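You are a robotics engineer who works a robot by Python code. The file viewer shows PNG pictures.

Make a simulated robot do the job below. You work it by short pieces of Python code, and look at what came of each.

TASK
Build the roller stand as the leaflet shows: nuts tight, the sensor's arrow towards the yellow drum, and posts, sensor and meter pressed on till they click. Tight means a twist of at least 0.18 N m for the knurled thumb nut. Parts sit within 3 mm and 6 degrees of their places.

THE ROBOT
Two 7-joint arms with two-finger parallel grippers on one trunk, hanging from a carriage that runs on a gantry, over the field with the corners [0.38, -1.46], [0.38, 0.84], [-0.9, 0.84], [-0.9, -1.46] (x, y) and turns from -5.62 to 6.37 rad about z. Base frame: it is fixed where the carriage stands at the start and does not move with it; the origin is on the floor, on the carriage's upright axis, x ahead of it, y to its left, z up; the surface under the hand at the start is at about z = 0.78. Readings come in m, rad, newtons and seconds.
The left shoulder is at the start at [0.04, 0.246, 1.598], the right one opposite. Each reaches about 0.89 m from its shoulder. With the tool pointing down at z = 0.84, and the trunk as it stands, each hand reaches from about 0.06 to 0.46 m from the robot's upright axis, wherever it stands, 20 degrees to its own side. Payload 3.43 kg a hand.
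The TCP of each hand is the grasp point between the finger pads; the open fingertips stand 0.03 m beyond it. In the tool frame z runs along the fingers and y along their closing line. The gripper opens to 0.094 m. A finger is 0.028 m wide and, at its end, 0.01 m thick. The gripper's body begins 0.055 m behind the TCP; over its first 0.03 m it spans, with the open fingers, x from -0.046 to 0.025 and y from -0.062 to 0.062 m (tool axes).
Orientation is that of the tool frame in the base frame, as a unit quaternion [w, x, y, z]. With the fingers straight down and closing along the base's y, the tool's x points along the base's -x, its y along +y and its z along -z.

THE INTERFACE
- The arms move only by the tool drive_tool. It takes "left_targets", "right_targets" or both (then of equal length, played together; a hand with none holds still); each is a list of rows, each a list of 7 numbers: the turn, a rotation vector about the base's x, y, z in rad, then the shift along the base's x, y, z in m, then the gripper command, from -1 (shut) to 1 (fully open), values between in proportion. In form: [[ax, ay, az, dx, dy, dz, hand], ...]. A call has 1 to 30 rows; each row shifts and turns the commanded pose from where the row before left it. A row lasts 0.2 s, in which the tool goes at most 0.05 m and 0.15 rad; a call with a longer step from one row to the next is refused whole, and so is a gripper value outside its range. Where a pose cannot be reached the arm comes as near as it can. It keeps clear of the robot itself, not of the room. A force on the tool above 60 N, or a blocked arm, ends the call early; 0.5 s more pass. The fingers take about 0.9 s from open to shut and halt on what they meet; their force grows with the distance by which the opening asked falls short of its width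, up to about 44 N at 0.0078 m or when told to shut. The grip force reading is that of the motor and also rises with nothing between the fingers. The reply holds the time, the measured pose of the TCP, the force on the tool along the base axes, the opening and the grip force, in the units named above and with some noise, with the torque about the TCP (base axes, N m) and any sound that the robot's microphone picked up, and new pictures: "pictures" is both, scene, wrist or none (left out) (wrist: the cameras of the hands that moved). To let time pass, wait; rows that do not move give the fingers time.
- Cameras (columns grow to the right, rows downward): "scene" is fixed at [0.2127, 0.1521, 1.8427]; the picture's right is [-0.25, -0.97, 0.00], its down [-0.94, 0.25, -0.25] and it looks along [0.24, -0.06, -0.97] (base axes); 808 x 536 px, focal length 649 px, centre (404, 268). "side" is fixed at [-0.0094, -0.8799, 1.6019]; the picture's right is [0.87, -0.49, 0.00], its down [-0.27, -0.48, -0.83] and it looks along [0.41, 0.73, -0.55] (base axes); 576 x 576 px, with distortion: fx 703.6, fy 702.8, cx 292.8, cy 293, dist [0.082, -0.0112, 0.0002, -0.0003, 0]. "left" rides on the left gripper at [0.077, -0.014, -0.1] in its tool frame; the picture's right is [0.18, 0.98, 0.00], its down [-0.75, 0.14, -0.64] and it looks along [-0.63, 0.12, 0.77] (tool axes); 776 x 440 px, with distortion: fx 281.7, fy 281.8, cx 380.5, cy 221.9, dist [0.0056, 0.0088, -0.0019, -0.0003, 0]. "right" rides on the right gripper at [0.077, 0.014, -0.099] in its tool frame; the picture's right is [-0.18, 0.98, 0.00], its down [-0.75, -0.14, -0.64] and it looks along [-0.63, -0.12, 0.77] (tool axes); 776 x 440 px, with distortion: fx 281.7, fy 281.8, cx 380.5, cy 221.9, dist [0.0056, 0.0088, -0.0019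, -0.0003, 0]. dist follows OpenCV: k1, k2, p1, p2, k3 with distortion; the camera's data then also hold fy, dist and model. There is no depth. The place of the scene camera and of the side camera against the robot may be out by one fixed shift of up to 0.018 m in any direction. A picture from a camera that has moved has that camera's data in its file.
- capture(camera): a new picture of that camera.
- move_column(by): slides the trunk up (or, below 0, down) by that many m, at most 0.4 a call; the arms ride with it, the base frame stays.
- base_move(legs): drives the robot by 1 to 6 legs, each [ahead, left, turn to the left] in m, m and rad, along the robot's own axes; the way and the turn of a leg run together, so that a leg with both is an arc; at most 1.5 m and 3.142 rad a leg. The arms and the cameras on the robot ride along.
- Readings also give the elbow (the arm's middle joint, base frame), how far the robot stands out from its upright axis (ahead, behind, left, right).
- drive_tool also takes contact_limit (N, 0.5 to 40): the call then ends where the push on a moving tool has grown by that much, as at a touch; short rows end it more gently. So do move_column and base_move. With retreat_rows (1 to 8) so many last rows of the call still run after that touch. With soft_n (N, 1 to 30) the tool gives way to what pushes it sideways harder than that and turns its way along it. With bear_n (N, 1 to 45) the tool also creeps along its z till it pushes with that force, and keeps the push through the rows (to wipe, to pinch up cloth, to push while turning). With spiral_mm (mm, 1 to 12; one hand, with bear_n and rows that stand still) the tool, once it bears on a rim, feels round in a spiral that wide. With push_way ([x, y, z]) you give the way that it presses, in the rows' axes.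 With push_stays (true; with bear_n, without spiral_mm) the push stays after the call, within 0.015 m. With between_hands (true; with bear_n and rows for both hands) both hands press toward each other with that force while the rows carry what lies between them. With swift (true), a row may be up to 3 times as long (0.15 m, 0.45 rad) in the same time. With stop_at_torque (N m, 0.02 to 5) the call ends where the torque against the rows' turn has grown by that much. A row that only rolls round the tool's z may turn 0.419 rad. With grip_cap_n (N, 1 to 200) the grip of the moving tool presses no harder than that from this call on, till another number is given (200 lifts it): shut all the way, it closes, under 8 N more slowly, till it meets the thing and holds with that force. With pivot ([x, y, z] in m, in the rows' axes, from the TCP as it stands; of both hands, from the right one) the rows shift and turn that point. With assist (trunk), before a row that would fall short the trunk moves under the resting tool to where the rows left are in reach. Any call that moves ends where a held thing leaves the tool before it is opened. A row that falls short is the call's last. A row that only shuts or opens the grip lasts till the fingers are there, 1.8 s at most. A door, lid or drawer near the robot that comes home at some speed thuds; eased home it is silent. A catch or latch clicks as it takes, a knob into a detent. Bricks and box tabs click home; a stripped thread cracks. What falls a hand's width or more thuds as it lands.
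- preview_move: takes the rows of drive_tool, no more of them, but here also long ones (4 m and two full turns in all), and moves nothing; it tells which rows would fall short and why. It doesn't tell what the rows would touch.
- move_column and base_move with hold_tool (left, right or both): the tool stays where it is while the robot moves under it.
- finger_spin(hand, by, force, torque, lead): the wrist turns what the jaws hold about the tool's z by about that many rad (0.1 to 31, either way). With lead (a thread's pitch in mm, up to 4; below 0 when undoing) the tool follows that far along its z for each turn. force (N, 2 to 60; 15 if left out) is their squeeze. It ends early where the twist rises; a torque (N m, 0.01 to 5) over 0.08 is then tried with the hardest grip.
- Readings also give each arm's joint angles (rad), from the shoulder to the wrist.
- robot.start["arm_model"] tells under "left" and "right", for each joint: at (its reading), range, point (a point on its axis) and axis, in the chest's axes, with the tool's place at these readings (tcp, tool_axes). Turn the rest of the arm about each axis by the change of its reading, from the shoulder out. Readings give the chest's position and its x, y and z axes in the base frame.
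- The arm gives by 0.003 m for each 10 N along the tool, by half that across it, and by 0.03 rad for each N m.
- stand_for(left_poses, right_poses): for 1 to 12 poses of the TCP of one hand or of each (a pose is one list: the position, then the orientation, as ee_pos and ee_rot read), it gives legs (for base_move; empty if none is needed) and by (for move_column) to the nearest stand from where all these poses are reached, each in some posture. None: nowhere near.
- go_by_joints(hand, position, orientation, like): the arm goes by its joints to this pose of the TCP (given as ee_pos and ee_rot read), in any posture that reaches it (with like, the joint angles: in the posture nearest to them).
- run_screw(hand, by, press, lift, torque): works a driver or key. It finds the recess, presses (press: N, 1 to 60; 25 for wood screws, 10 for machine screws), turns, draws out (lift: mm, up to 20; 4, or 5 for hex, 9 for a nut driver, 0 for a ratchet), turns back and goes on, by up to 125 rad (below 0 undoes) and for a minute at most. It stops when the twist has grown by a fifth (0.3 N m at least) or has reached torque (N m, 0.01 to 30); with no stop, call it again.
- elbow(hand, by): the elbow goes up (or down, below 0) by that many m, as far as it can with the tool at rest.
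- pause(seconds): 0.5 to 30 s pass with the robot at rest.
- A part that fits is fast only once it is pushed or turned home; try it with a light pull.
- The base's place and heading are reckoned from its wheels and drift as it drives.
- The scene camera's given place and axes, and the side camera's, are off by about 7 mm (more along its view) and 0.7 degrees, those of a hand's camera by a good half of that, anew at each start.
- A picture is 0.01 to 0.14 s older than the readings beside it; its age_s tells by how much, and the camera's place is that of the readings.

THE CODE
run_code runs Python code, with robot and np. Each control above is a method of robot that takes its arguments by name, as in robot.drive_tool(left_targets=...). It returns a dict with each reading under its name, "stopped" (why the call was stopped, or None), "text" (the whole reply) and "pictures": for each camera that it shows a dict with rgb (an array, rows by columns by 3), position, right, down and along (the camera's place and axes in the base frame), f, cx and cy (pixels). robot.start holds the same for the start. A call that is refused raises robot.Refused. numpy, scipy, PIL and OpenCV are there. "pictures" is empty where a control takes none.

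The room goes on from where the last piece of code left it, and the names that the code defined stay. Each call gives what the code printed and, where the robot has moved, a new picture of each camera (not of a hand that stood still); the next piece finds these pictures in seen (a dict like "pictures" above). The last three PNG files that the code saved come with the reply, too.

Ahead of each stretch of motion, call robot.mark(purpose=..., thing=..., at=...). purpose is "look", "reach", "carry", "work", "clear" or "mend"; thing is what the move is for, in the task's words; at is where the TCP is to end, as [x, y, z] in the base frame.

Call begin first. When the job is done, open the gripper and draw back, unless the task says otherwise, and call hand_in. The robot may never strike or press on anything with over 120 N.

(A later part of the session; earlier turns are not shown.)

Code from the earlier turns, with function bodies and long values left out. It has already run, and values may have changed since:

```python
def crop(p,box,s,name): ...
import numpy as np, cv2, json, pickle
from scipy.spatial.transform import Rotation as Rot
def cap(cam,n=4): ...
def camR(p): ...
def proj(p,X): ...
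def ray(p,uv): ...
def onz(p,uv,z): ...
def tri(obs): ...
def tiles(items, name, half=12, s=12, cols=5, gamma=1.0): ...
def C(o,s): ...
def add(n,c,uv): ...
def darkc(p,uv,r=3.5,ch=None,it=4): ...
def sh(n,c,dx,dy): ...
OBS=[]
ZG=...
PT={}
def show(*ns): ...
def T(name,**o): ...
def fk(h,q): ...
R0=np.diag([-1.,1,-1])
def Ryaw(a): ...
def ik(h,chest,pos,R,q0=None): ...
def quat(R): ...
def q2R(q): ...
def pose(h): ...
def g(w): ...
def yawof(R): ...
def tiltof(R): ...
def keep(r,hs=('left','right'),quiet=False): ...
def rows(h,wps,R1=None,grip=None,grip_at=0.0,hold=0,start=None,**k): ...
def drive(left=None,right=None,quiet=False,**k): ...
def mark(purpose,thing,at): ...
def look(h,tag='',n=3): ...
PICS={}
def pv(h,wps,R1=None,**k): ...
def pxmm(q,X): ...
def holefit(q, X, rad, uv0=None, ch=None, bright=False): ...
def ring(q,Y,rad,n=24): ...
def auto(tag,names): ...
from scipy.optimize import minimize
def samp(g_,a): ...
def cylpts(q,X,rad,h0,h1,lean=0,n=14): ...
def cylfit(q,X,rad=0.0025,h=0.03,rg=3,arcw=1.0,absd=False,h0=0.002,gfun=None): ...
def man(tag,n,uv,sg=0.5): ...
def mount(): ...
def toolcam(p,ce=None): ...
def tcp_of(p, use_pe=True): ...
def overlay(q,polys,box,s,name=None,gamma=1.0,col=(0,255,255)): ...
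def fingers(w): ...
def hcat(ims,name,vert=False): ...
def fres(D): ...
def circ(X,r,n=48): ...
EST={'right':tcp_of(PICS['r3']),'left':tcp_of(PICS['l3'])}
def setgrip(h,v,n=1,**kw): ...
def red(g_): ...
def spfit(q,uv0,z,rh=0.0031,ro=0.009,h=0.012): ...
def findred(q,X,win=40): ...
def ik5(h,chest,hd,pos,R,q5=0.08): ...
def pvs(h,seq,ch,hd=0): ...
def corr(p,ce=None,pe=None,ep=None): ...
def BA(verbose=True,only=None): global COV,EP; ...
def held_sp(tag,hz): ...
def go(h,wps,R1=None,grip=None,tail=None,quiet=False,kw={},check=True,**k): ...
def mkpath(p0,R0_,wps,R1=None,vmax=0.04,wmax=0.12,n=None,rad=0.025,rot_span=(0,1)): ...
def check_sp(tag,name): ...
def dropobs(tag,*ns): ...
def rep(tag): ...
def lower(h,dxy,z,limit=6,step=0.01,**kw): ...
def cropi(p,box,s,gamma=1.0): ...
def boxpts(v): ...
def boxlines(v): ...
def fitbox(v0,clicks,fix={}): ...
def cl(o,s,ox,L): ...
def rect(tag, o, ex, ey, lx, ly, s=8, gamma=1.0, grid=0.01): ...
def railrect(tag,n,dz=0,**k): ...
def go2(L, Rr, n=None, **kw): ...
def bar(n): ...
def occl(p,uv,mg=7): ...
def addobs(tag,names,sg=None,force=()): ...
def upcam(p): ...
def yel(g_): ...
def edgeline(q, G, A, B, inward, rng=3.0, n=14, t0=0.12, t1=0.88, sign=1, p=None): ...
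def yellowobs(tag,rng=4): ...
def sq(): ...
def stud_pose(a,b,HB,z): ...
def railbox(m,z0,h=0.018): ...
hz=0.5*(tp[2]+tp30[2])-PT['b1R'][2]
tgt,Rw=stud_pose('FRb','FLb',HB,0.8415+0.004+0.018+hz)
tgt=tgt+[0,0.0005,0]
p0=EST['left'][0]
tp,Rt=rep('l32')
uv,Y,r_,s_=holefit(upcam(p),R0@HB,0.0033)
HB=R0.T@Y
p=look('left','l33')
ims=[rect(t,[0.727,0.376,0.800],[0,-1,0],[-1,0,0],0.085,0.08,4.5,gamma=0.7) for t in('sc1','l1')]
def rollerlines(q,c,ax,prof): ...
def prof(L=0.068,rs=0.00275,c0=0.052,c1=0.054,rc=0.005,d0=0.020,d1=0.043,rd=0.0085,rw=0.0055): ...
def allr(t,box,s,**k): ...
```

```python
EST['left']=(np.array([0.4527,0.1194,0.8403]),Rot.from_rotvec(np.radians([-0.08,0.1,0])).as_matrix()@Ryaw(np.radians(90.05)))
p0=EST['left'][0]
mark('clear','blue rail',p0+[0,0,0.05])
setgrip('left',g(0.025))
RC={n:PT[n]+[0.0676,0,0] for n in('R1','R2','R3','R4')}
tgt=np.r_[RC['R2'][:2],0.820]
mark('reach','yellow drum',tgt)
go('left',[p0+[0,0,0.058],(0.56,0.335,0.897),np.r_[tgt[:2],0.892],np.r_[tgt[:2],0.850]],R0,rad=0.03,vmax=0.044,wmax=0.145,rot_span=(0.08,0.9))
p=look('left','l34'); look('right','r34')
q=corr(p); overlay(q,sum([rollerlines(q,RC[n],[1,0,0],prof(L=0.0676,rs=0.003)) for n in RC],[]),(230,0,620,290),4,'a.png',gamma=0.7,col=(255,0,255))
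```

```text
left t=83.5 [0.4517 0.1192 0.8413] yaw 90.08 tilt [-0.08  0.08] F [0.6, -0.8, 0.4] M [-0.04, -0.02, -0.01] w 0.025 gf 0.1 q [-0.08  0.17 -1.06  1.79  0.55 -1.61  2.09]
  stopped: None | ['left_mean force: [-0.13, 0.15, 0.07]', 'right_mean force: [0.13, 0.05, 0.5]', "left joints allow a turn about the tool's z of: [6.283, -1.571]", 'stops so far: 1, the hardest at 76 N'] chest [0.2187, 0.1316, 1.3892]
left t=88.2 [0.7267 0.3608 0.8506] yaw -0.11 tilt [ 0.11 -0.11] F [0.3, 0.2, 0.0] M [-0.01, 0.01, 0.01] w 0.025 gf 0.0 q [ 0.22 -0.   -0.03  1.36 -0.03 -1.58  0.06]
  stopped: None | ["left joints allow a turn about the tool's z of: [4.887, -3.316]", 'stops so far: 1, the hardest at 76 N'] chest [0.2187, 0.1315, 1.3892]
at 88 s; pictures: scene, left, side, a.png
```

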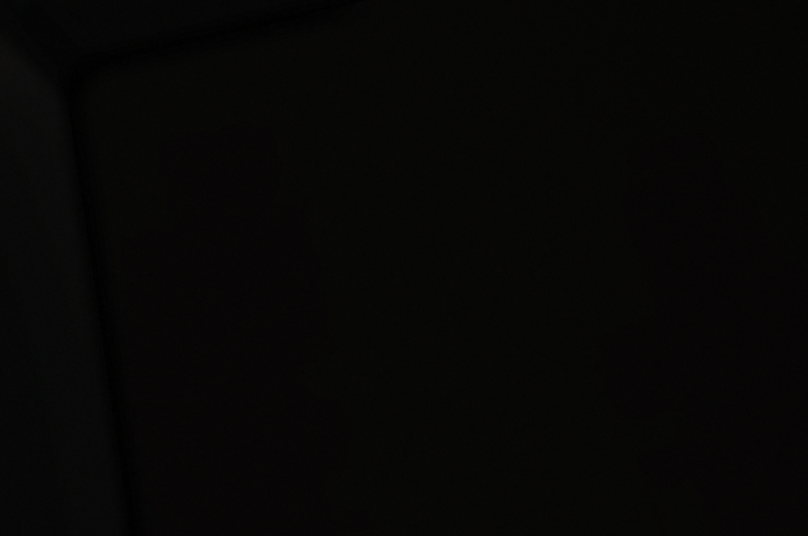

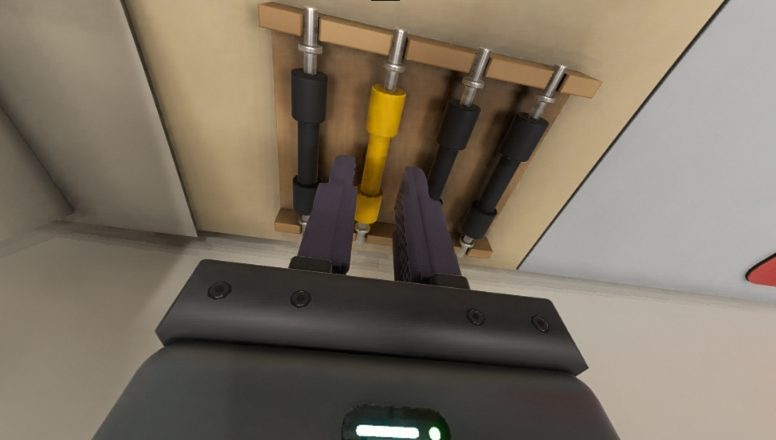

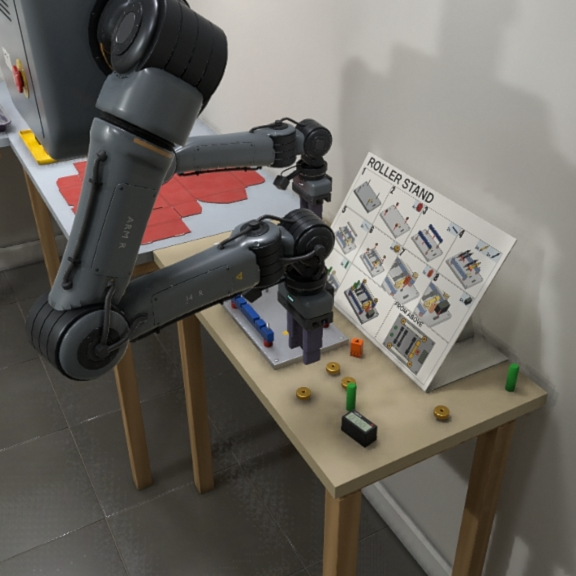

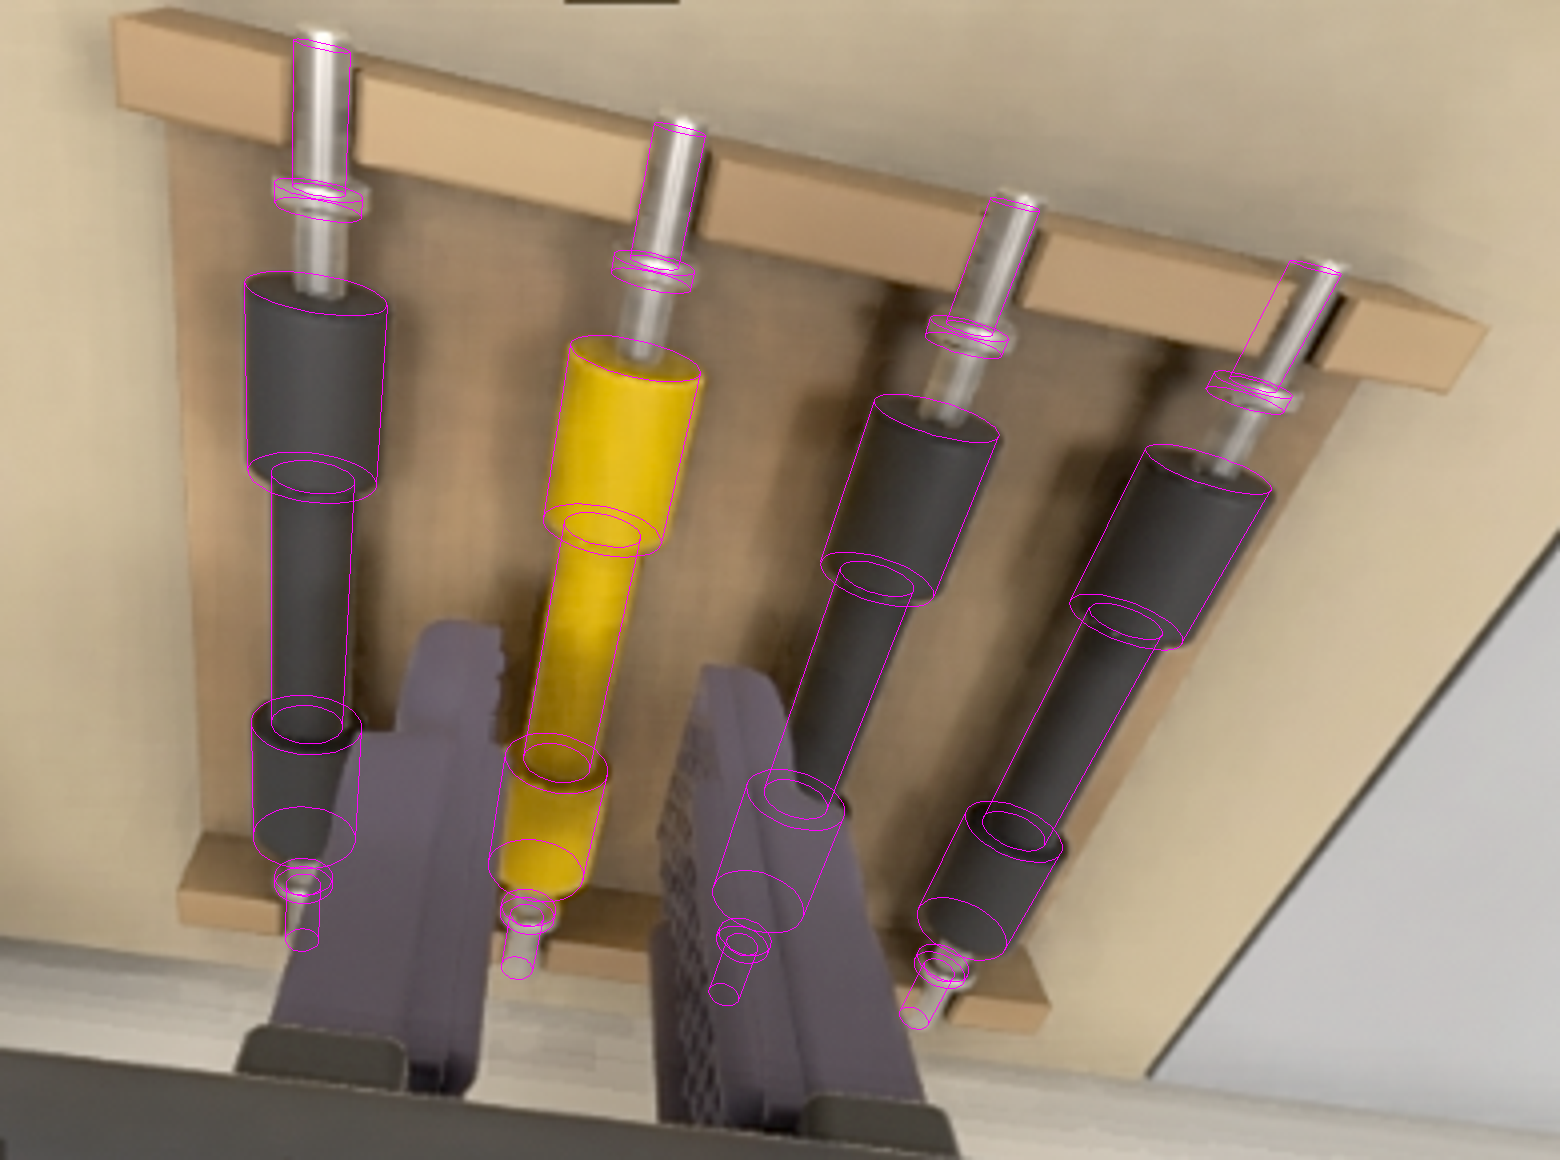

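```python
def rollfit(q,c,p=None,yaw=0.0,L=0.0682,fit_yaw=False,verbose=True):
    # silhouette fit of drums and waist; returns centre (height kept)
    rgb=q['rgb'].astype(np.float32); Gs=[np.ascontiguousarray(cv2.GaussianBlur(rgb[...,k],(0,0),0.6)) for k in(0,2)]
    c=np.array(c,float)
    def curves(v):
        C_=c+[v[0]*1e-3,v[1]*1e-3,0]; a_=yaw+(v[2]*1e-2 if fit_yaw else 0); ax=np.array([np.cos(a_),np.sin(a_),0]); w=q['position']-C_; w-=ax*(w@ax); D=np.linalg.norm(w); w/=D; s=np.cross(ax,w); out=[]
        for (a,b,r) in[(-.041,-.022,.0085),(-.017,.014,.0055),(.024,.041,.0085)]:
            for sg in(1,-1): out.append((C_+np.outer(np.linspace(a,b,12),ax)+r*(w*r/D+sg*s*np.sqrt(1-(r/D)**2)),1.0))
        arc=lambda e,r,t0,t1: C_+ax*e+r*(np.outer(np.cos(np.linspace(t0,t1,8)),w)+np.outer(np.sin(np.linspace(t0,t1,8)),s))
        out+= [(arc(-.043,.0085,1.7,2.35),0.8),(arc(-.043,.0085,-2.35,-1.7),0.8),(arc(-.043,.0085,-1.2,1.2),0.8),(arc(-.020,.0085,0.85,1.45),0.6),(arc(-.020,.0085,-1.45,-0.85),0.6),(arc(.020,.0085,-1.3,1.3),0.6)]
        return out
    m0=[np.array([not(p is not None and occl(p,u,2)) for u in proj(q,P)]) for P,_ in curves(np.zeros(3))]
    def sc(v):
        S=0
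        for (P,wt),m in zip(curves(v),m0):
            u=proj(q,P); t=np.gradient(u,axis=0); n=np.c_[t[:,1],-t[:,0]]; n/=np.linalg.norm(n,axis=1)[:,None]
            e=sum(np.abs(samp(G,u+0.8*n)-samp(G,u-0.8*n)) for G in Gs); S+=wt*((np.sqrt(e+4)-2)*m).mean()
        return -S+0.02*v[2]**2
    R_=np.arange(-2.4,2.5,0.4); best=min((sc([a,b,0]),a,b) for a in R_ for b in R_); x0=np.array([best[1],best[2],0])
    o=minimize(sc,x0,method='Nelder-Mead',options=dict(xatol=0.01,fatol=1e-4,initial_simplex=x0+np.vstack([np.zeros(3),np.eye(3)*0.3])))
    return c+[o.x[0]*1e-3,o.x[1]*1e-3,0],yaw+(o.x[2]*1e-2 if fit_yaw else 0)
RP=prof(L=0.0682,rs=0.003)
p=PICS['l34']; q=corr(p); tp,Rt=rep('l34')
for n in RC:
    c_,y_=rollfit(q,RC[n],p,fit_yaw=True); print(n,c_.round(4),round(np.degrees(y_),2)); RC[n]=c_
d=RC['R2']-tp; print((d*1000).round(1))
tgt=np.r_[EST['left'][0][:2]+0.7*d[:2],0.820]
go('left',[tgt],vmax=0.014,tail=[-1])
p=look('left','l35'); tp,Rt=rep('l35'); hzr=0.8200-RC['R2'][2]
q=upcam(p); HR,yr=rollfit(q,[0,0,-hzr],p,fit_yaw=True); print(HR.round(4),np.degrees(yr))
overlay(q,rollerlines(q,HR,[np.cos(yr),np.sin(yr),0],RP),(320,10,460,290),5,'a.png',gamma=0.7,col=(255,0,255))
```

```text
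l34 tcp [0.7248 0.3611 0.8505] - cmd [-0.9  1.3  0.5] yaw -0.02 tilt [ 0.14 -0.2 ]
R1 [0.7256 0.3196 0.7969] -0.1
R2 [0.7257 0.3603 0.7969] 0.65
R3 [0.7256 0.4013 0.7969] 0.21
R4 [0.7255 0.4408 0.7969] 0.17
[  0.9  -0.7 -53.5]
left t=90.1 [0.7262 0.36   0.82  ] yaw 0.00 tilt [ 0.11 -0.11] F [0.0, 0.6, -0.1] M [0.02, 0.01, 0.01] w 0.0105 gf 44.3 q [ 0.23 -0.   -0.04  1.26 -0.03 -1.5   0.06]
  stopped: None | ["left joints allow a turn about the tool's z of: [5.585, -2.618]", 'stops so far: 1, the hardest at 76 N'] chest [0.2187, 0.1316, 1.3892]
l35 tcp [0.7266 0.3598 0.8201] - cmd [0.2 0.6 0.1] yaw 0.02 tilt [ 0.09 -0.03]
[ 0.0007 -0.0002 -0.0231] -0.2894176671389808
at 90 s; pictures: scene, left, side, a.png
```

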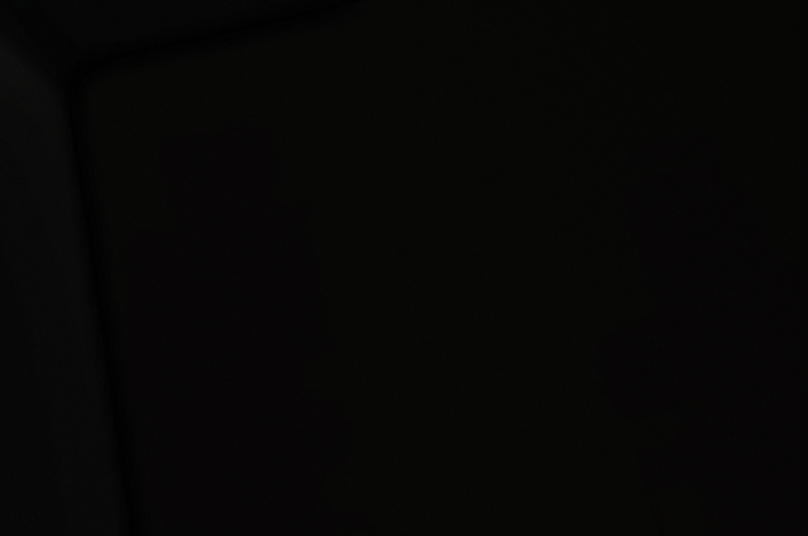

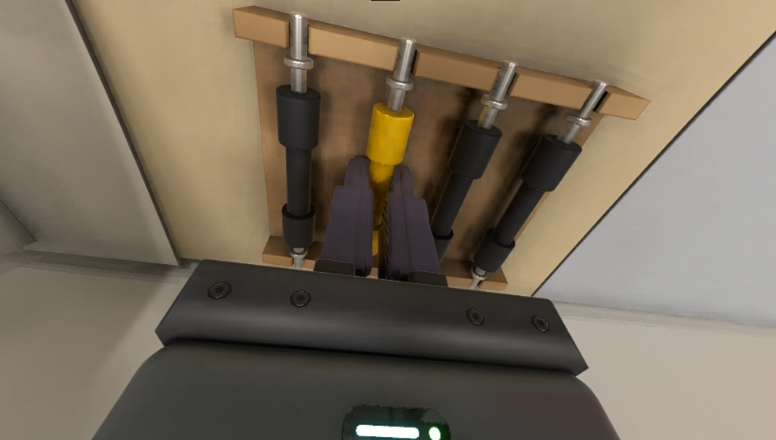

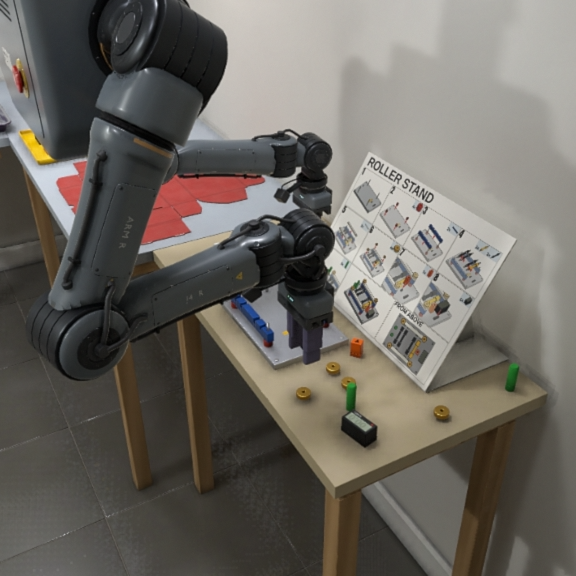

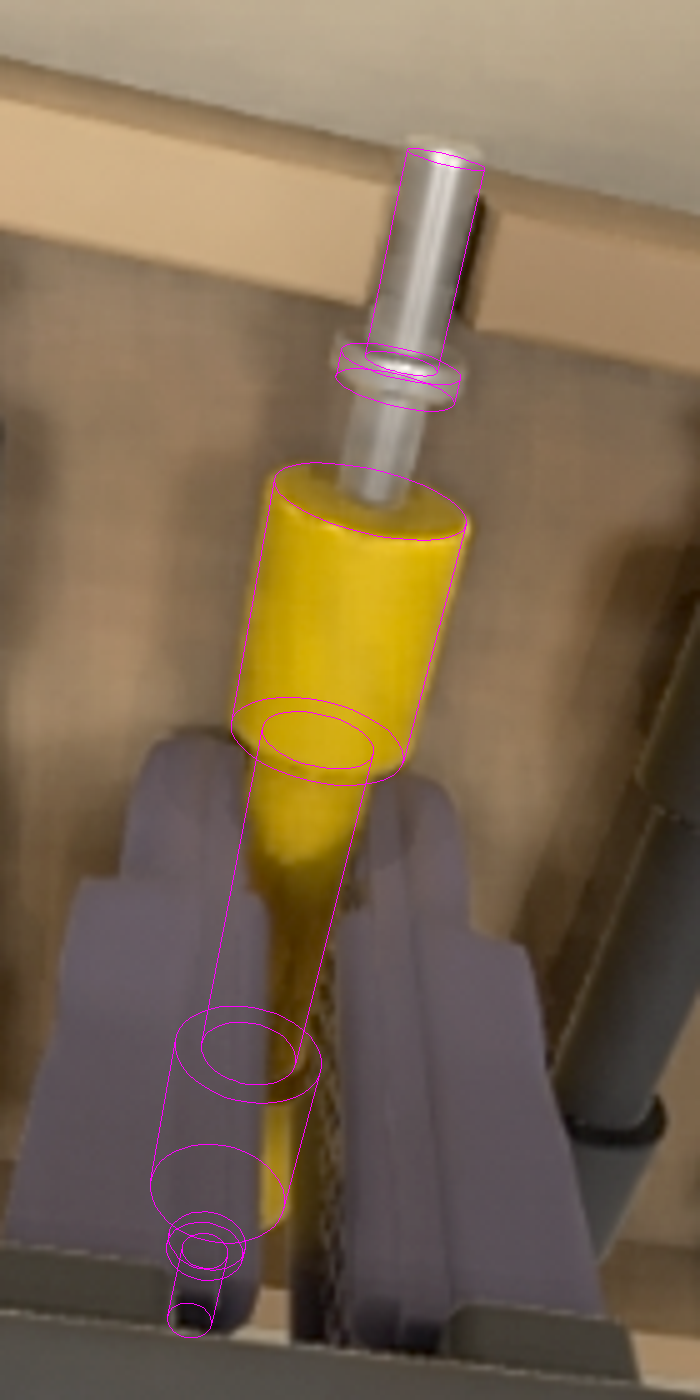

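```python
show('FRb','FLb','BRb','BLb')
ZR=0.8238
BL_=[(-.083,-.0588),(-.0512,-.0328),(-.0252,.0252),(.0328,.0512),(.0588,.083)]
def railedges(c,yaw):
    ax=np.array([-np.sin(yaw),np.cos(yaw),0]); nx=np.array([np.cos(yaw),np.sin(yaw),0]); out=[]
    for a,b in BL_:
        for s in(1,-1): out.append(c+np.outer(np.linspace(a+.002,b-.002,8),ax)+s*0.007*nx)
        for e in(a,b): out.append(c+e*ax+np.outer(np.linspace(-.005,.005,6),nx))
    return out
def railfit(tag,c,rg=2.0,mask=None):
    p=PICS[tag]; q=corr(p); G=np.ascontiguousarray(cv2.GaussianBlur(q['rgb'][...,2].astype(np.float32),(0,0),0.5)); G2=np.ascontiguousarray(cv2.GaussianBlur(q['rgb'][...,0].astype(np.float32),(0,0),0.5)); c=np.array(c,float)
    m0=[np.array([4<u[0]<772 and 4<u[1]<436 and not occl(p,u,4) and (mask is None or mask(X)) for u,X in zip(proj(q,P),P)]) for P in railedges(c,0)]
    def sc(v):
        S=0
        for P,m in zip(railedges(c+[v[0]*1e-3,v[1]*1e-3,0],v[2]*1e-2),m0):
            if not m.any(): continue
            u=proj(q,P); t=u[-1]-u[0]; n=np.array([t[1],-t[0]])/np.linalg.norm(t)
            e=np.abs(samp(G,u+0.8*n)-samp(G,u-0.8*n))+np.abs(samp(G2,u+0.8*n)-samp(G2,u-0.8*n)); S+=((np.sqrt(e+4)-2)*m).mean()
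        return -S+0.5*v[2]**2
    R_=np.arange(-rg,rg+.1,0.4); best=min((sc([a,b,0]),a,b) for a in R_ for b in R_); x0=np.array([best[1],best[2],0])
    o=minimize(sc,x0,method='Nelder-Mead',options=dict(xatol=0.01,fatol=1e-4,initial_simplex=x0+np.vstack([np.zeros(3),np.eye(3)*0.3])))
    return c+[o.x[0]*1e-3,o.x[1]*1e-3,0],o.x[2]*1e-2
def raillines(c,yaw):
    ax=np.array([-np.sin(yaw),np.cos(yaw),0]); nx=np.array([np.cos(yaw),np.sin(yaw),0])
    return [np.array([c+e*ax+s*0.007*nx for e,s in((a,1),(b,1),(b,-1),(a,-1),(a,1))]) for a,b in BL_]
RF=np.r_[((PT['FRb']+PT['FLb'])/2)[:2],ZR]; RB=np.r_[((PT['BRb']+PT['BLb'])/2)[:2],ZR]
for t,c_ in(('l32',RB),('l33',RB),('r34',RB),('r34',RF)):
    if t=='r34': yellowobs('r34'); addobs('r34',['n3','n2']); BA(False)
    a,b=railfit(t,c_); print(t,a.round(4),round(np.degrees(b),2))
HR=np.array([0.0004,0.0,-hzr]); cx=(RF[0]+RB[0])/2-0.0003; cy=(RF[1]+RB[1])/2+0.0002
tgt=np.array([cx-HR[0],cy-0.055,ZR+0.003+0.005+hzr]); print(tgt)
EST['left']=(EST['left'][0]+[0,0.0005,0],Rot.from_rotvec(np.radians([0.1,-0.1,0])).as_matrix()@R0)
p0=EST['left'][0]
mark('carry','yellow drum',np.r_[tgt[:2],0.841])
go('left',[p0+[0,0,0.068],(0.555,0.315,0.895),np.r_[tgt[:2],0.893],tgt],R0,rad=0.03,vmax=0.042,hold=1)
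p=look('left','l36'); look('right','r36'); c=yellowobs('l36'); BA(only=['l36']); tp,Rt=rep('l36')
q=upcam(p); H2,yr=rollfit(q,HR,p,fit_yaw=True); print(H2.round(4),np.degrees(yr))
a,ya=railfit('l36',RF); b,yb=railfit('l36',RB); print(a.round(4),np.degrees(ya),b.round(4),np.degrees(yb))
q=corr(p); cR=tp+Rt@R0.T@HR
overlay(q,rollerlines(q,cR,Rt@[-1,0,0],RP)+raillines(a,ya)+raillines(b,yb),(300,0,700,300),4,'a.png',gamma=0.7,col=(255,0,255))
print('roller',cR.round(4),'target',((a+b)/2-[0,0.055,0]).round(4))
```

```text
FRb [0.4531 0.0482 0.7922] [0.2 0.2 0.4]
FLb [0.4532 0.1923 0.7922] [0.2 0.2 0.4]
BRb [0.5771 0.0482 0.7922] [0.3 0.2 0.4]
BLb [0.5772 0.1921 0.7921] [0.3 0.2 0.4]
l32 [0.578  0.1218 0.8238] -0.02
l33 [0.578  0.122  0.8238] 0.09
r34 [0.5782 0.1219 0.8238] -0.11
r34 [0.4537 0.1217 0.8238] -0.18
[0.51446844 0.06541218 0.85485947]
left t=94.7 [0.5148 0.0661 0.8543] yaw 0.00 tilt [ 0.11 -0.11] F [0.3, -0.2, 0.1] M [-0.05, -0.01, 0.03] w 0.0104 gf 43.7 q [ 0.02 -0.02 -0.91  1.61  0.09 -1.64  0.82]
  stopped: None | ["left joints allow a turn about the tool's z of: [2.967, -3.316]", 'stops so far: 1, the hardest at 76 N'] chest [0.2187, 0.1316, 1.3892]
l36 tcp [0.5144 0.0655 0.8546] - cmd [-0.1  0.1 -0.3] yaw -0.05 tilt [ 0.06 -0.07]
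[ 0.0007 -0.0003 -0.0231] -0.30081572675164797
[0.4537 0.1217 0.8238] -0.09123152271556834 [0.5788 0.122  0.8238] -0.021877481446845797
roller [0.5148 0.0655 0.8315] target [0.5162 0.0668 0.8238]
at 95 s; pictures: scene, left, side, a.png
```

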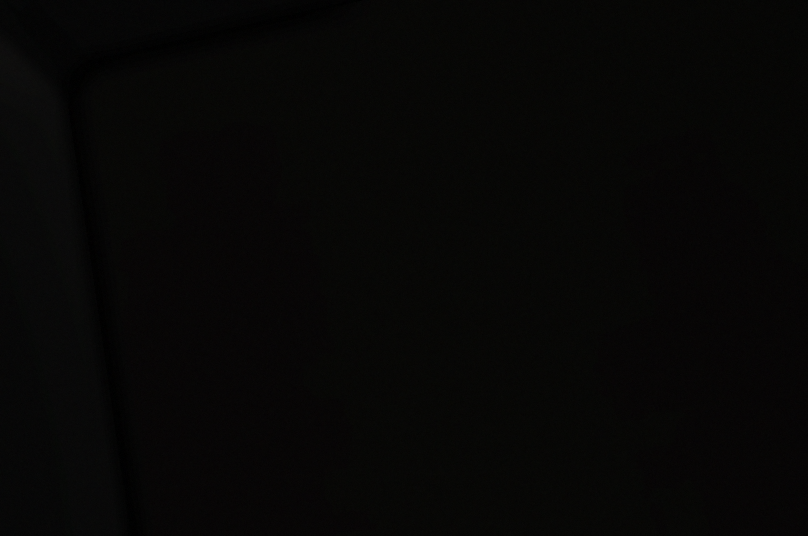

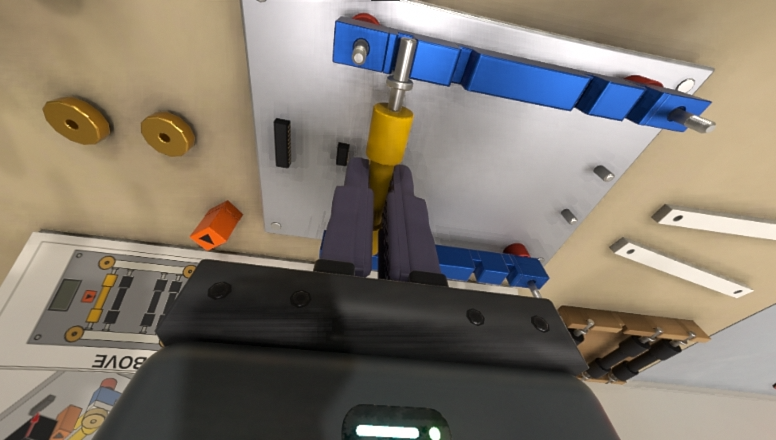

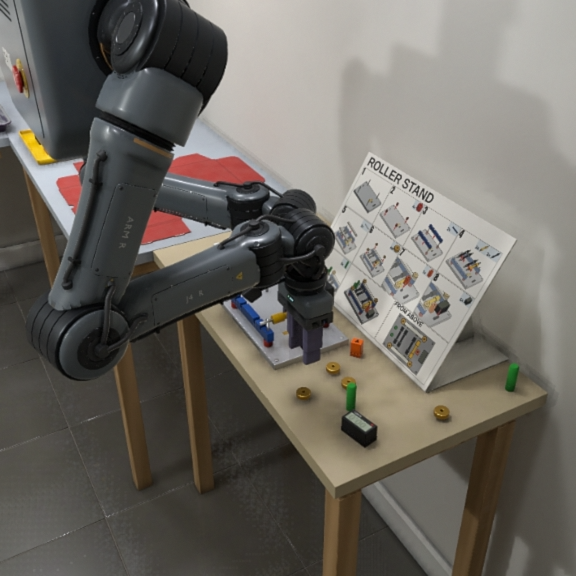

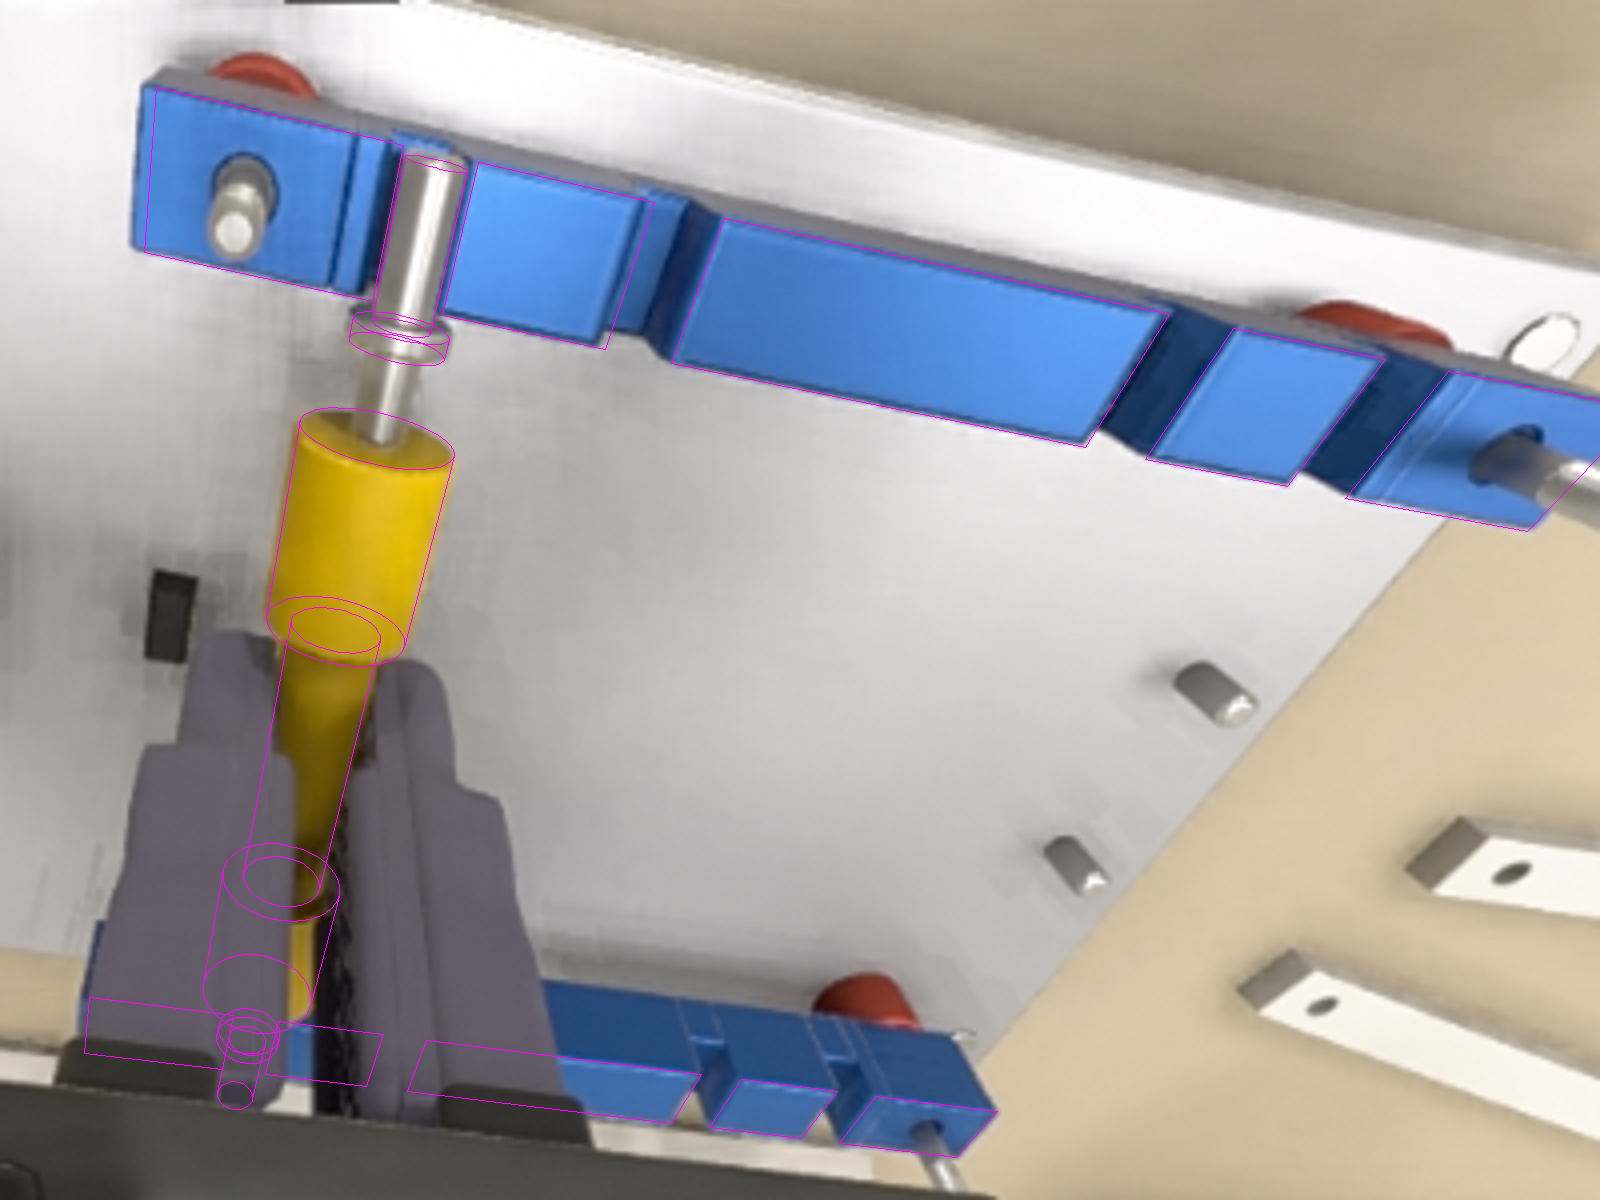

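```python
addobs('l36',['n1','n2','w1R','w2R','w1L','pFb','pBb']); yellowobs('r36'); addobs('r36',['n3','n2']); BA(only=['l36','r36']); tp,Rt=rep('l36')
for z in(0.8238,0.8248,0.8258,0.8268):
    o=[]
    for t,c_ in(('l32',RB),('l33',RB),('r34',RB),('l36',RB),('r34',RF),('l36',RF)):
        a,b=railfit(t,[c_[0],c_[1],z],rg=2.4); o.append('%s (%.1f %.1f)'%(t,(a[0]-c_[0])*1e3,(a[1]-c_[1])*1e3))
    print(z,o)
hcat([cropi(PICS['l33'],(125,205,205,295),9,0.6),cropi(PICS['r34'],(560,55,650,135),9,0.6)],'a.png')
sd=look('side','sd36',6); overlay(corr(sd),[],(220,285,300,360),14,'b.png',gamma=0.7)
```

```text
left l36 n 7 rms 0.06 [-0.4  0.2 -0.3 -0.3  0.1 -0. ] []
right r36 n 6 rms 0.22 [ 0.3 -0.9 -0.7 -0.1  0.2  0.5] []
l36 tcp [0.5141 0.0655 0.8545] - cmd [-0.4  0.1 -0.4] yaw -0.07 tilt [ 0.06 -0.05]
0.8238 ['l32 (0.8 1.5)', 'l33 (0.8 1.8)', 'r34 (1.0 1.7)', 'l36 (1.4 1.8)', 'r34 (0.6 1.4)', 'l36 (0.1 1.5)']
0.8248 ['l32 (0.1 0.9)', 'l33 (-0.1 1.2)', 'r34 (-0.1 0.7)', 'l36 (0.3 0.8)', 'r34 (0.1 0.6)', 'l36 (-0.1 0.7)']
0.8258 ['l32 (-0.6 -0.2)', 'l33 (-1.0 -0.2)', 'r34 (-1.2 -0.5)', 'l36 (-0.8 -0.1)', 'r34 (-0.4 -0.3)', 'l36 (-0.3 0.1)']
0.8268 ['l32 (-1.3 -0.8)', 'l33 (-1.9 -0.9)', 'r34 (-2.3 -1.7)', 'l36 (-2.0 -1.1)', 'r34 (-0.9 -1.2)', 'l36 (-0.5 -1.0)']
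at 95 s; pictures: a.png, b.png
```

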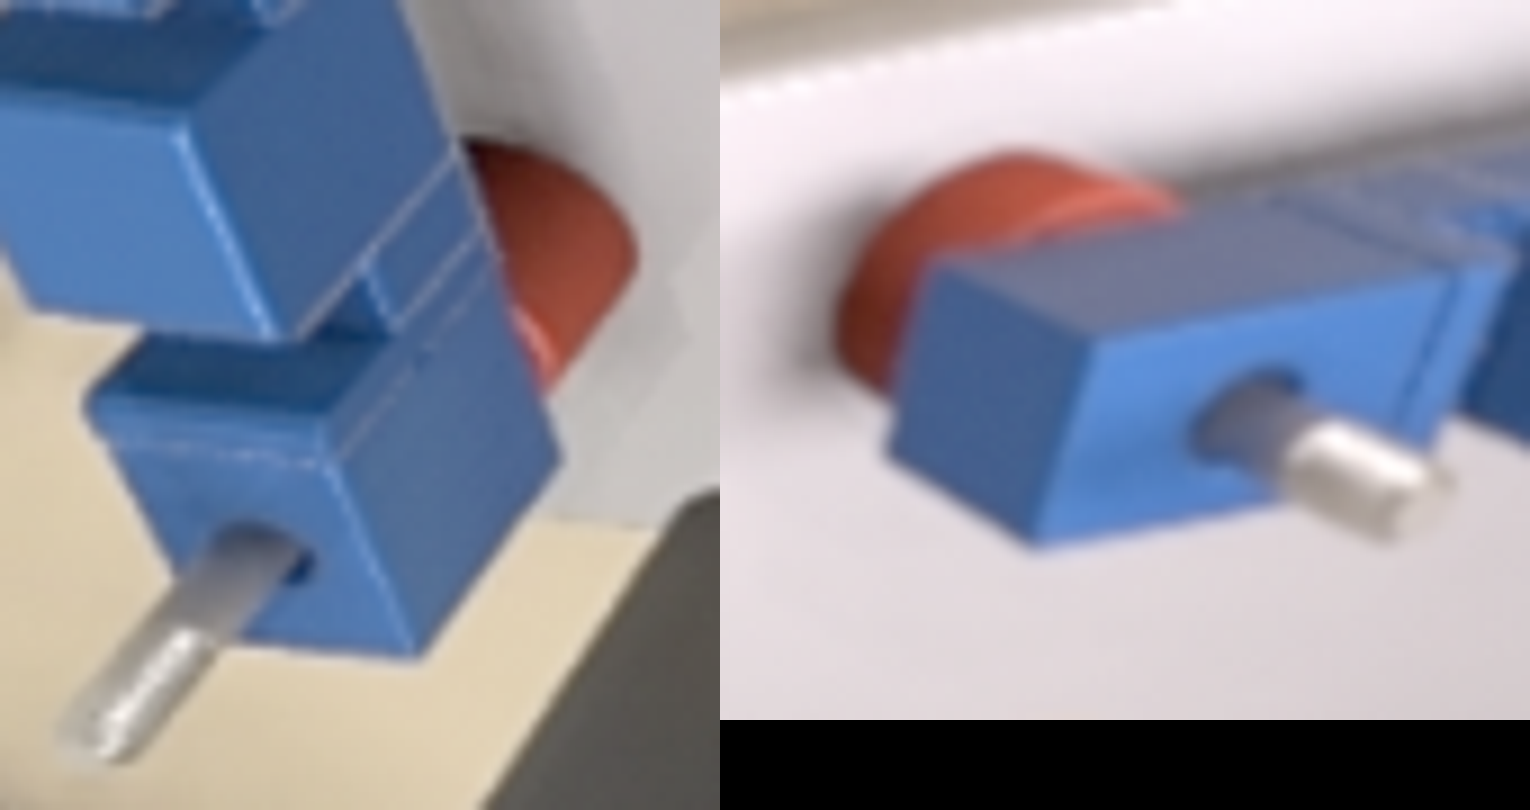

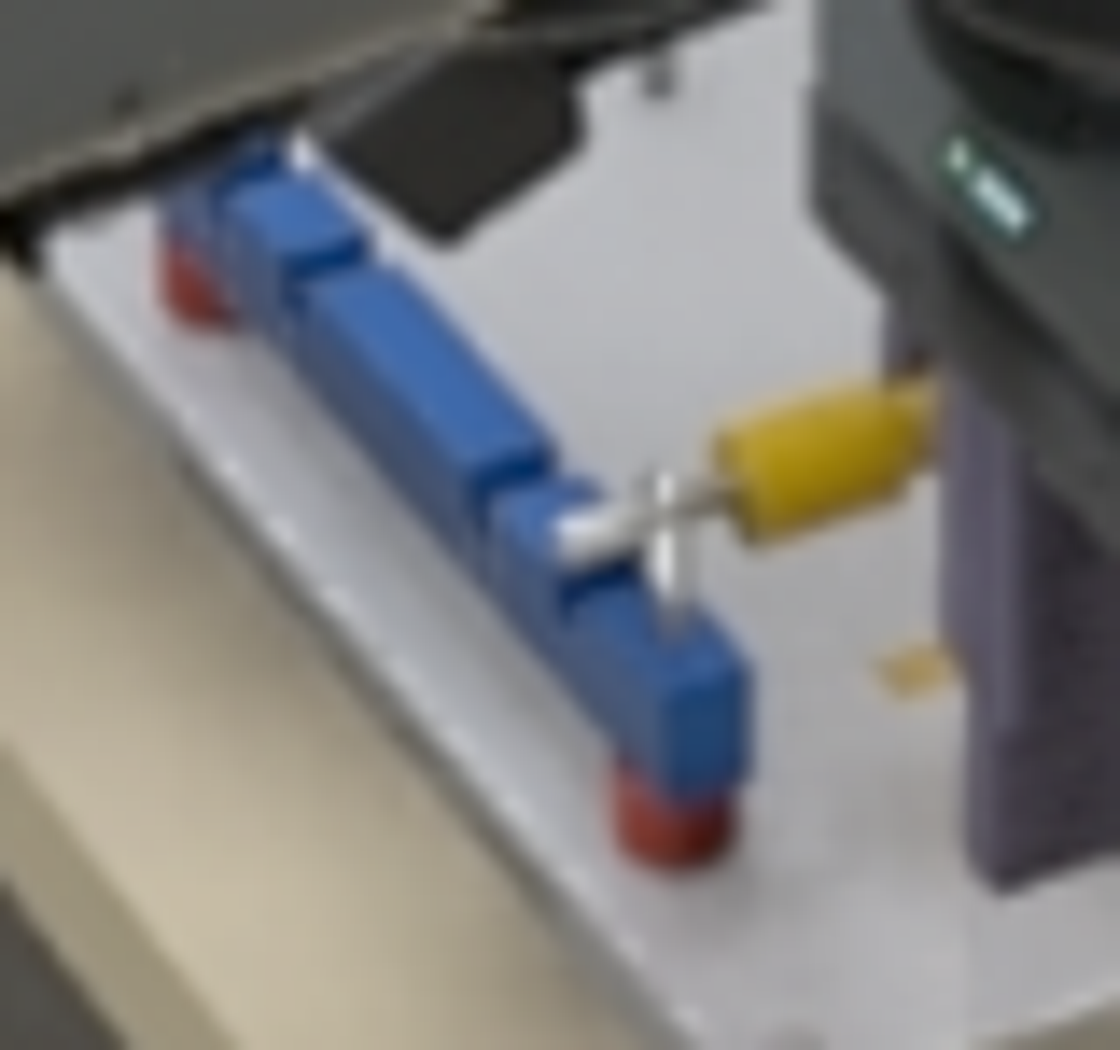

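```python
ZR=0.8252; RF=np.r_[((PT['FRb']+PT['FLb'])/2)[:2]+[-0.0002,0.0004],ZR]; RB=np.r_[((PT['BRb']+PT['BLb'])/2)[:2]+[-0.0002,0.0004],ZR]
cR=tp+Rt@R0.T@HR; e=(RF+RB)/2-[0,0.055,0]-cR; print((e*1000).round(2))
r=lower('left',e[:2],0.8415,limit=5,step=0.005)
p=look('left','l37'); addobs('l37',['n1','n2','w1R','w2R','w1L','pFb','pBb']); BA(only=['l37']); tp,Rt=rep('l37')
q=corr(p); cR=tp+Rt@R0.T@HR; print(cR.round(4))
overlay(q,rollerlines(q,cR,Rt@[-1,0,0],RP)+raillines(RF,0)+raillines(RB,0),(300,0,520,180),6,'a.png',gamma=0.7,col=(255,0,255))
look('right','r37'); cropi(PICS['r37'],(540,60,720,270),5,0.7).save('b.png')
```

```text
[ 0.54  0.02 -6.25]
left t=95.9 [0.5162 0.0647 0.8526] yaw 0.00 tilt [ 0.11 -0.11] F [-0.7, -0.1, 0.1] M [0.0, 0.04, 0.0] w 0.0104 gf 44.4 q [ 0.02 -0.02 -0.91  1.6   0.09 -1.63  0.82]
  stopped: stopped in row 3 (left hand): the force on the tool changed by as much as was asked; the commanded pose now lies on the row's line, as far along as the tool got | ["left joints allow a turn about the tool's z of: [3.142, -2.793]", 'stops so far: 1, the hardest at 76 N', "stopped in row 3 (left hand): the force on the tool changed by as much as was asked; the commanded pose now lies on the row's line, as far along as the tool got"] chest [0.2186, 0.1315, 1.3892]
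left l37 n 7 rms 0.09 [ 1.   0.6 -0.7  0.2 -0.6  0.2] []
l37 tcp [0.5141 0.0656 0.8516] - cmd [-0.9  0.1 -1. ] yaw -0.06 tilt [0.05 0.04]
[0.5144 0.0656 0.8286]
at 96 s; pictures: scene, side, a.png, b.png
```

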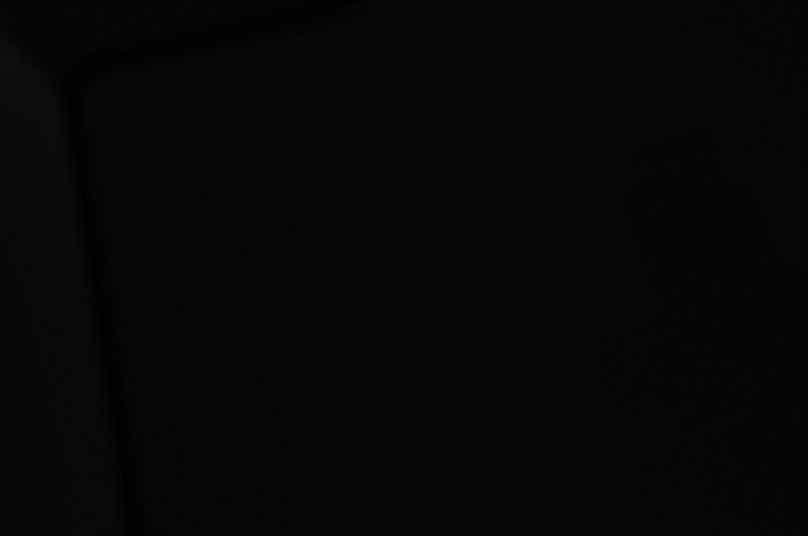

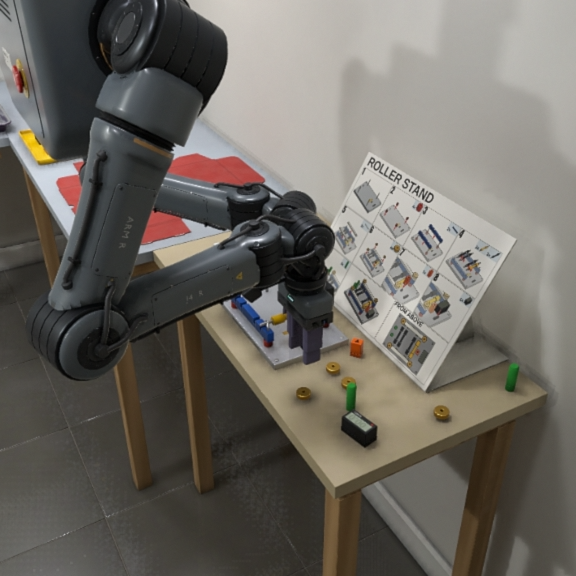

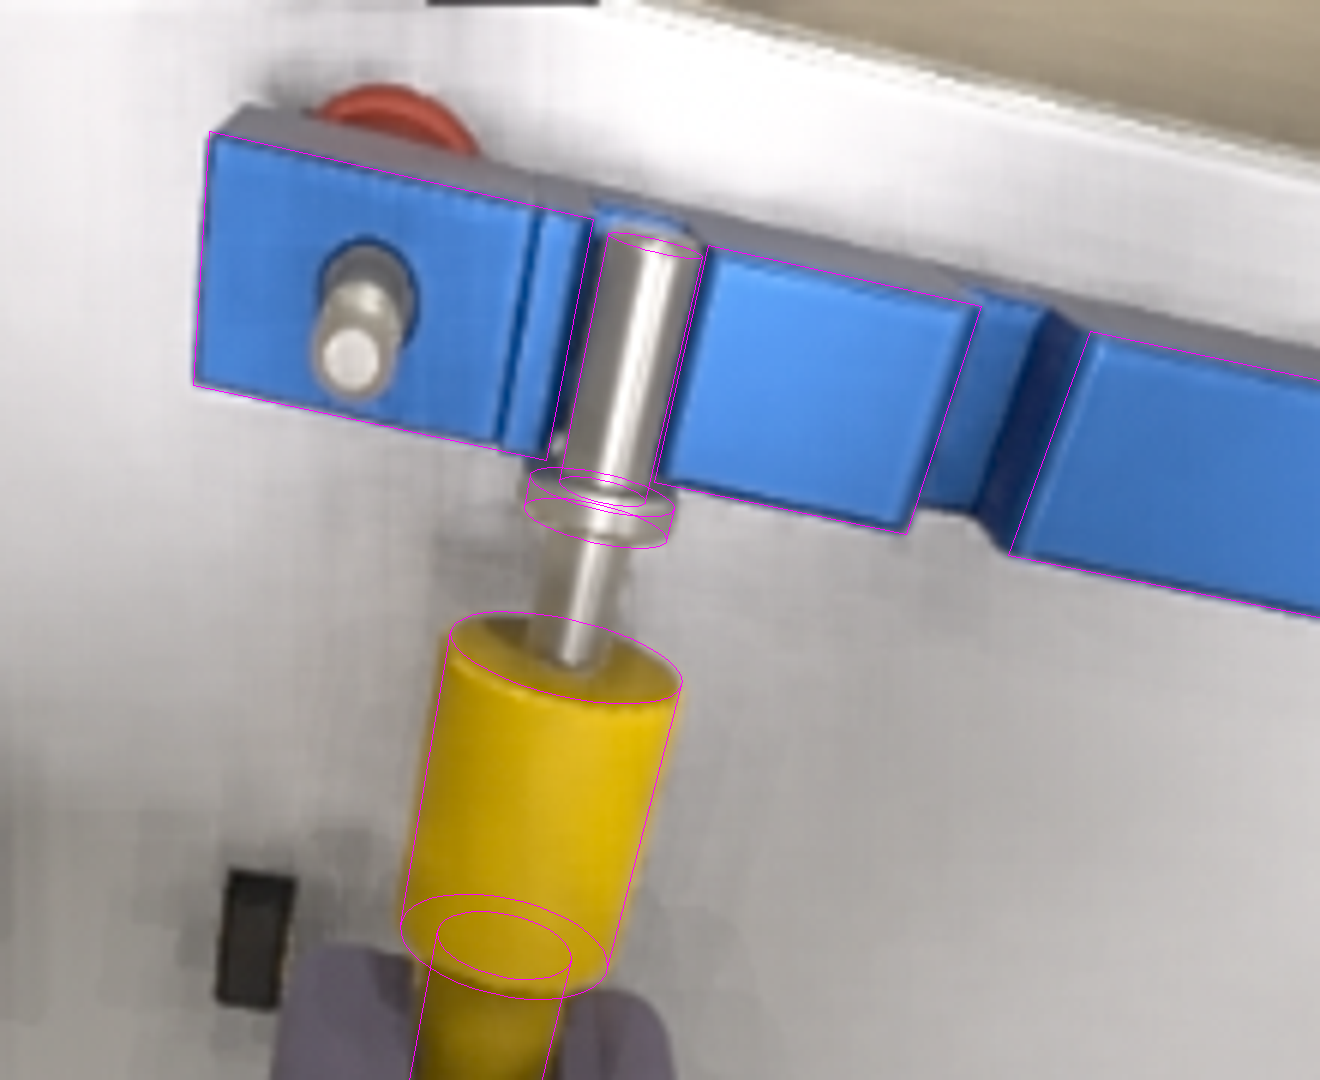

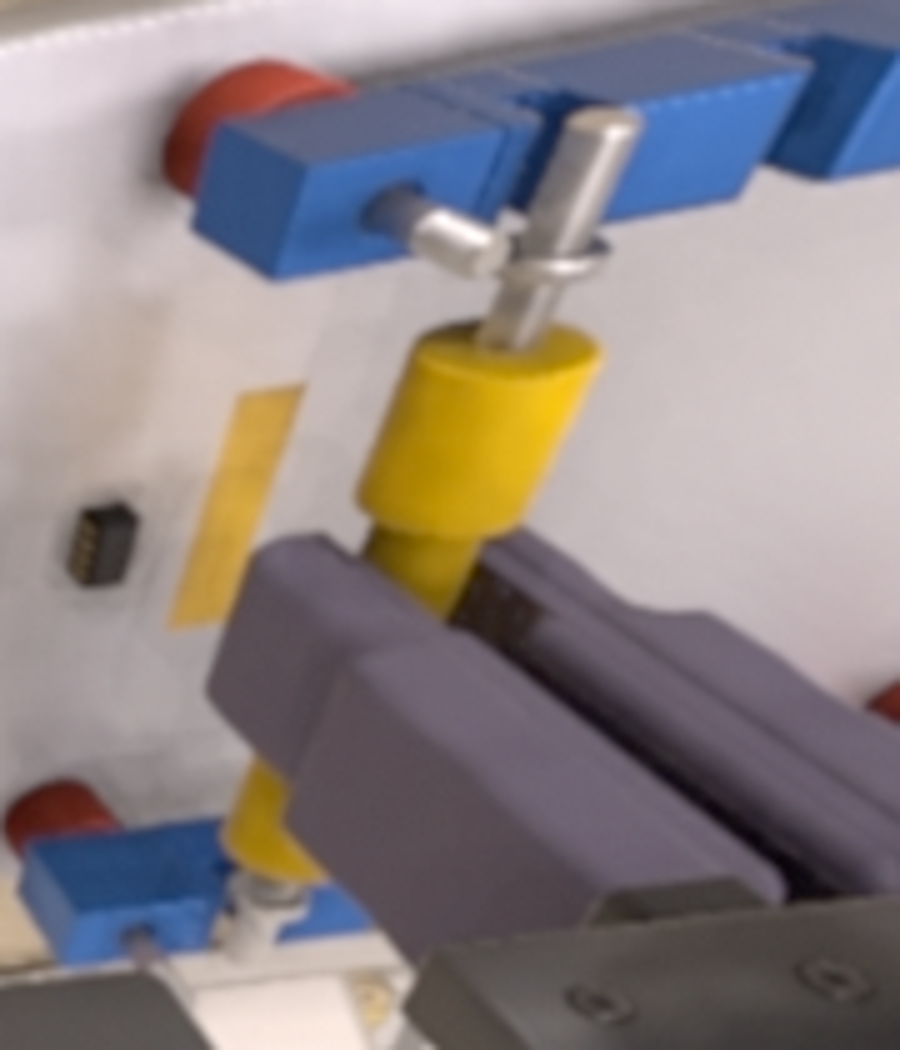

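```python
addobs('r37',['n3','n2']); man('r37','scFR',proj(corr(PICS['r34']),PT['scFR'])[0],0.3); 
for o in [o for o in OBS if o[0] is PICS['r34'] and o[1][0]=='y']: man('r37',o[1],o[2],0.3)
BA(only=['r37']); q=corr(PICS['r37'])
L_=rollerlines(q,cR,[1,0,0],RP)+raillines(RF,0)+raillines(RB,0)
hcat([overlay(q,L_,(620,70,680,140),13,gamma=0.7,col=(255,0,255)),overlay(q,L_,(572,210,618,262),17,gamma=0.7,col=(255,0,255))],'a.png')
hcat([overlay(q,[],(620,70,680,140),13,gamma=0.7),overlay(q,[],(572,210,618,262),17,gamma=0.7)],'b.png')
rect('l37',[0.462,0.0656,0.8252],[1,0,0],[0,-1,0],0.02,0.012,30,gamma=0.7,grid=0.002).save('c.png')
```

```text
right r37 n 7 rms 0.09 [ 0.4 -0.8 -0.7 -0.   0.2  0.4] []
at 96 s; pictures: a.png, b.png, c.png
```

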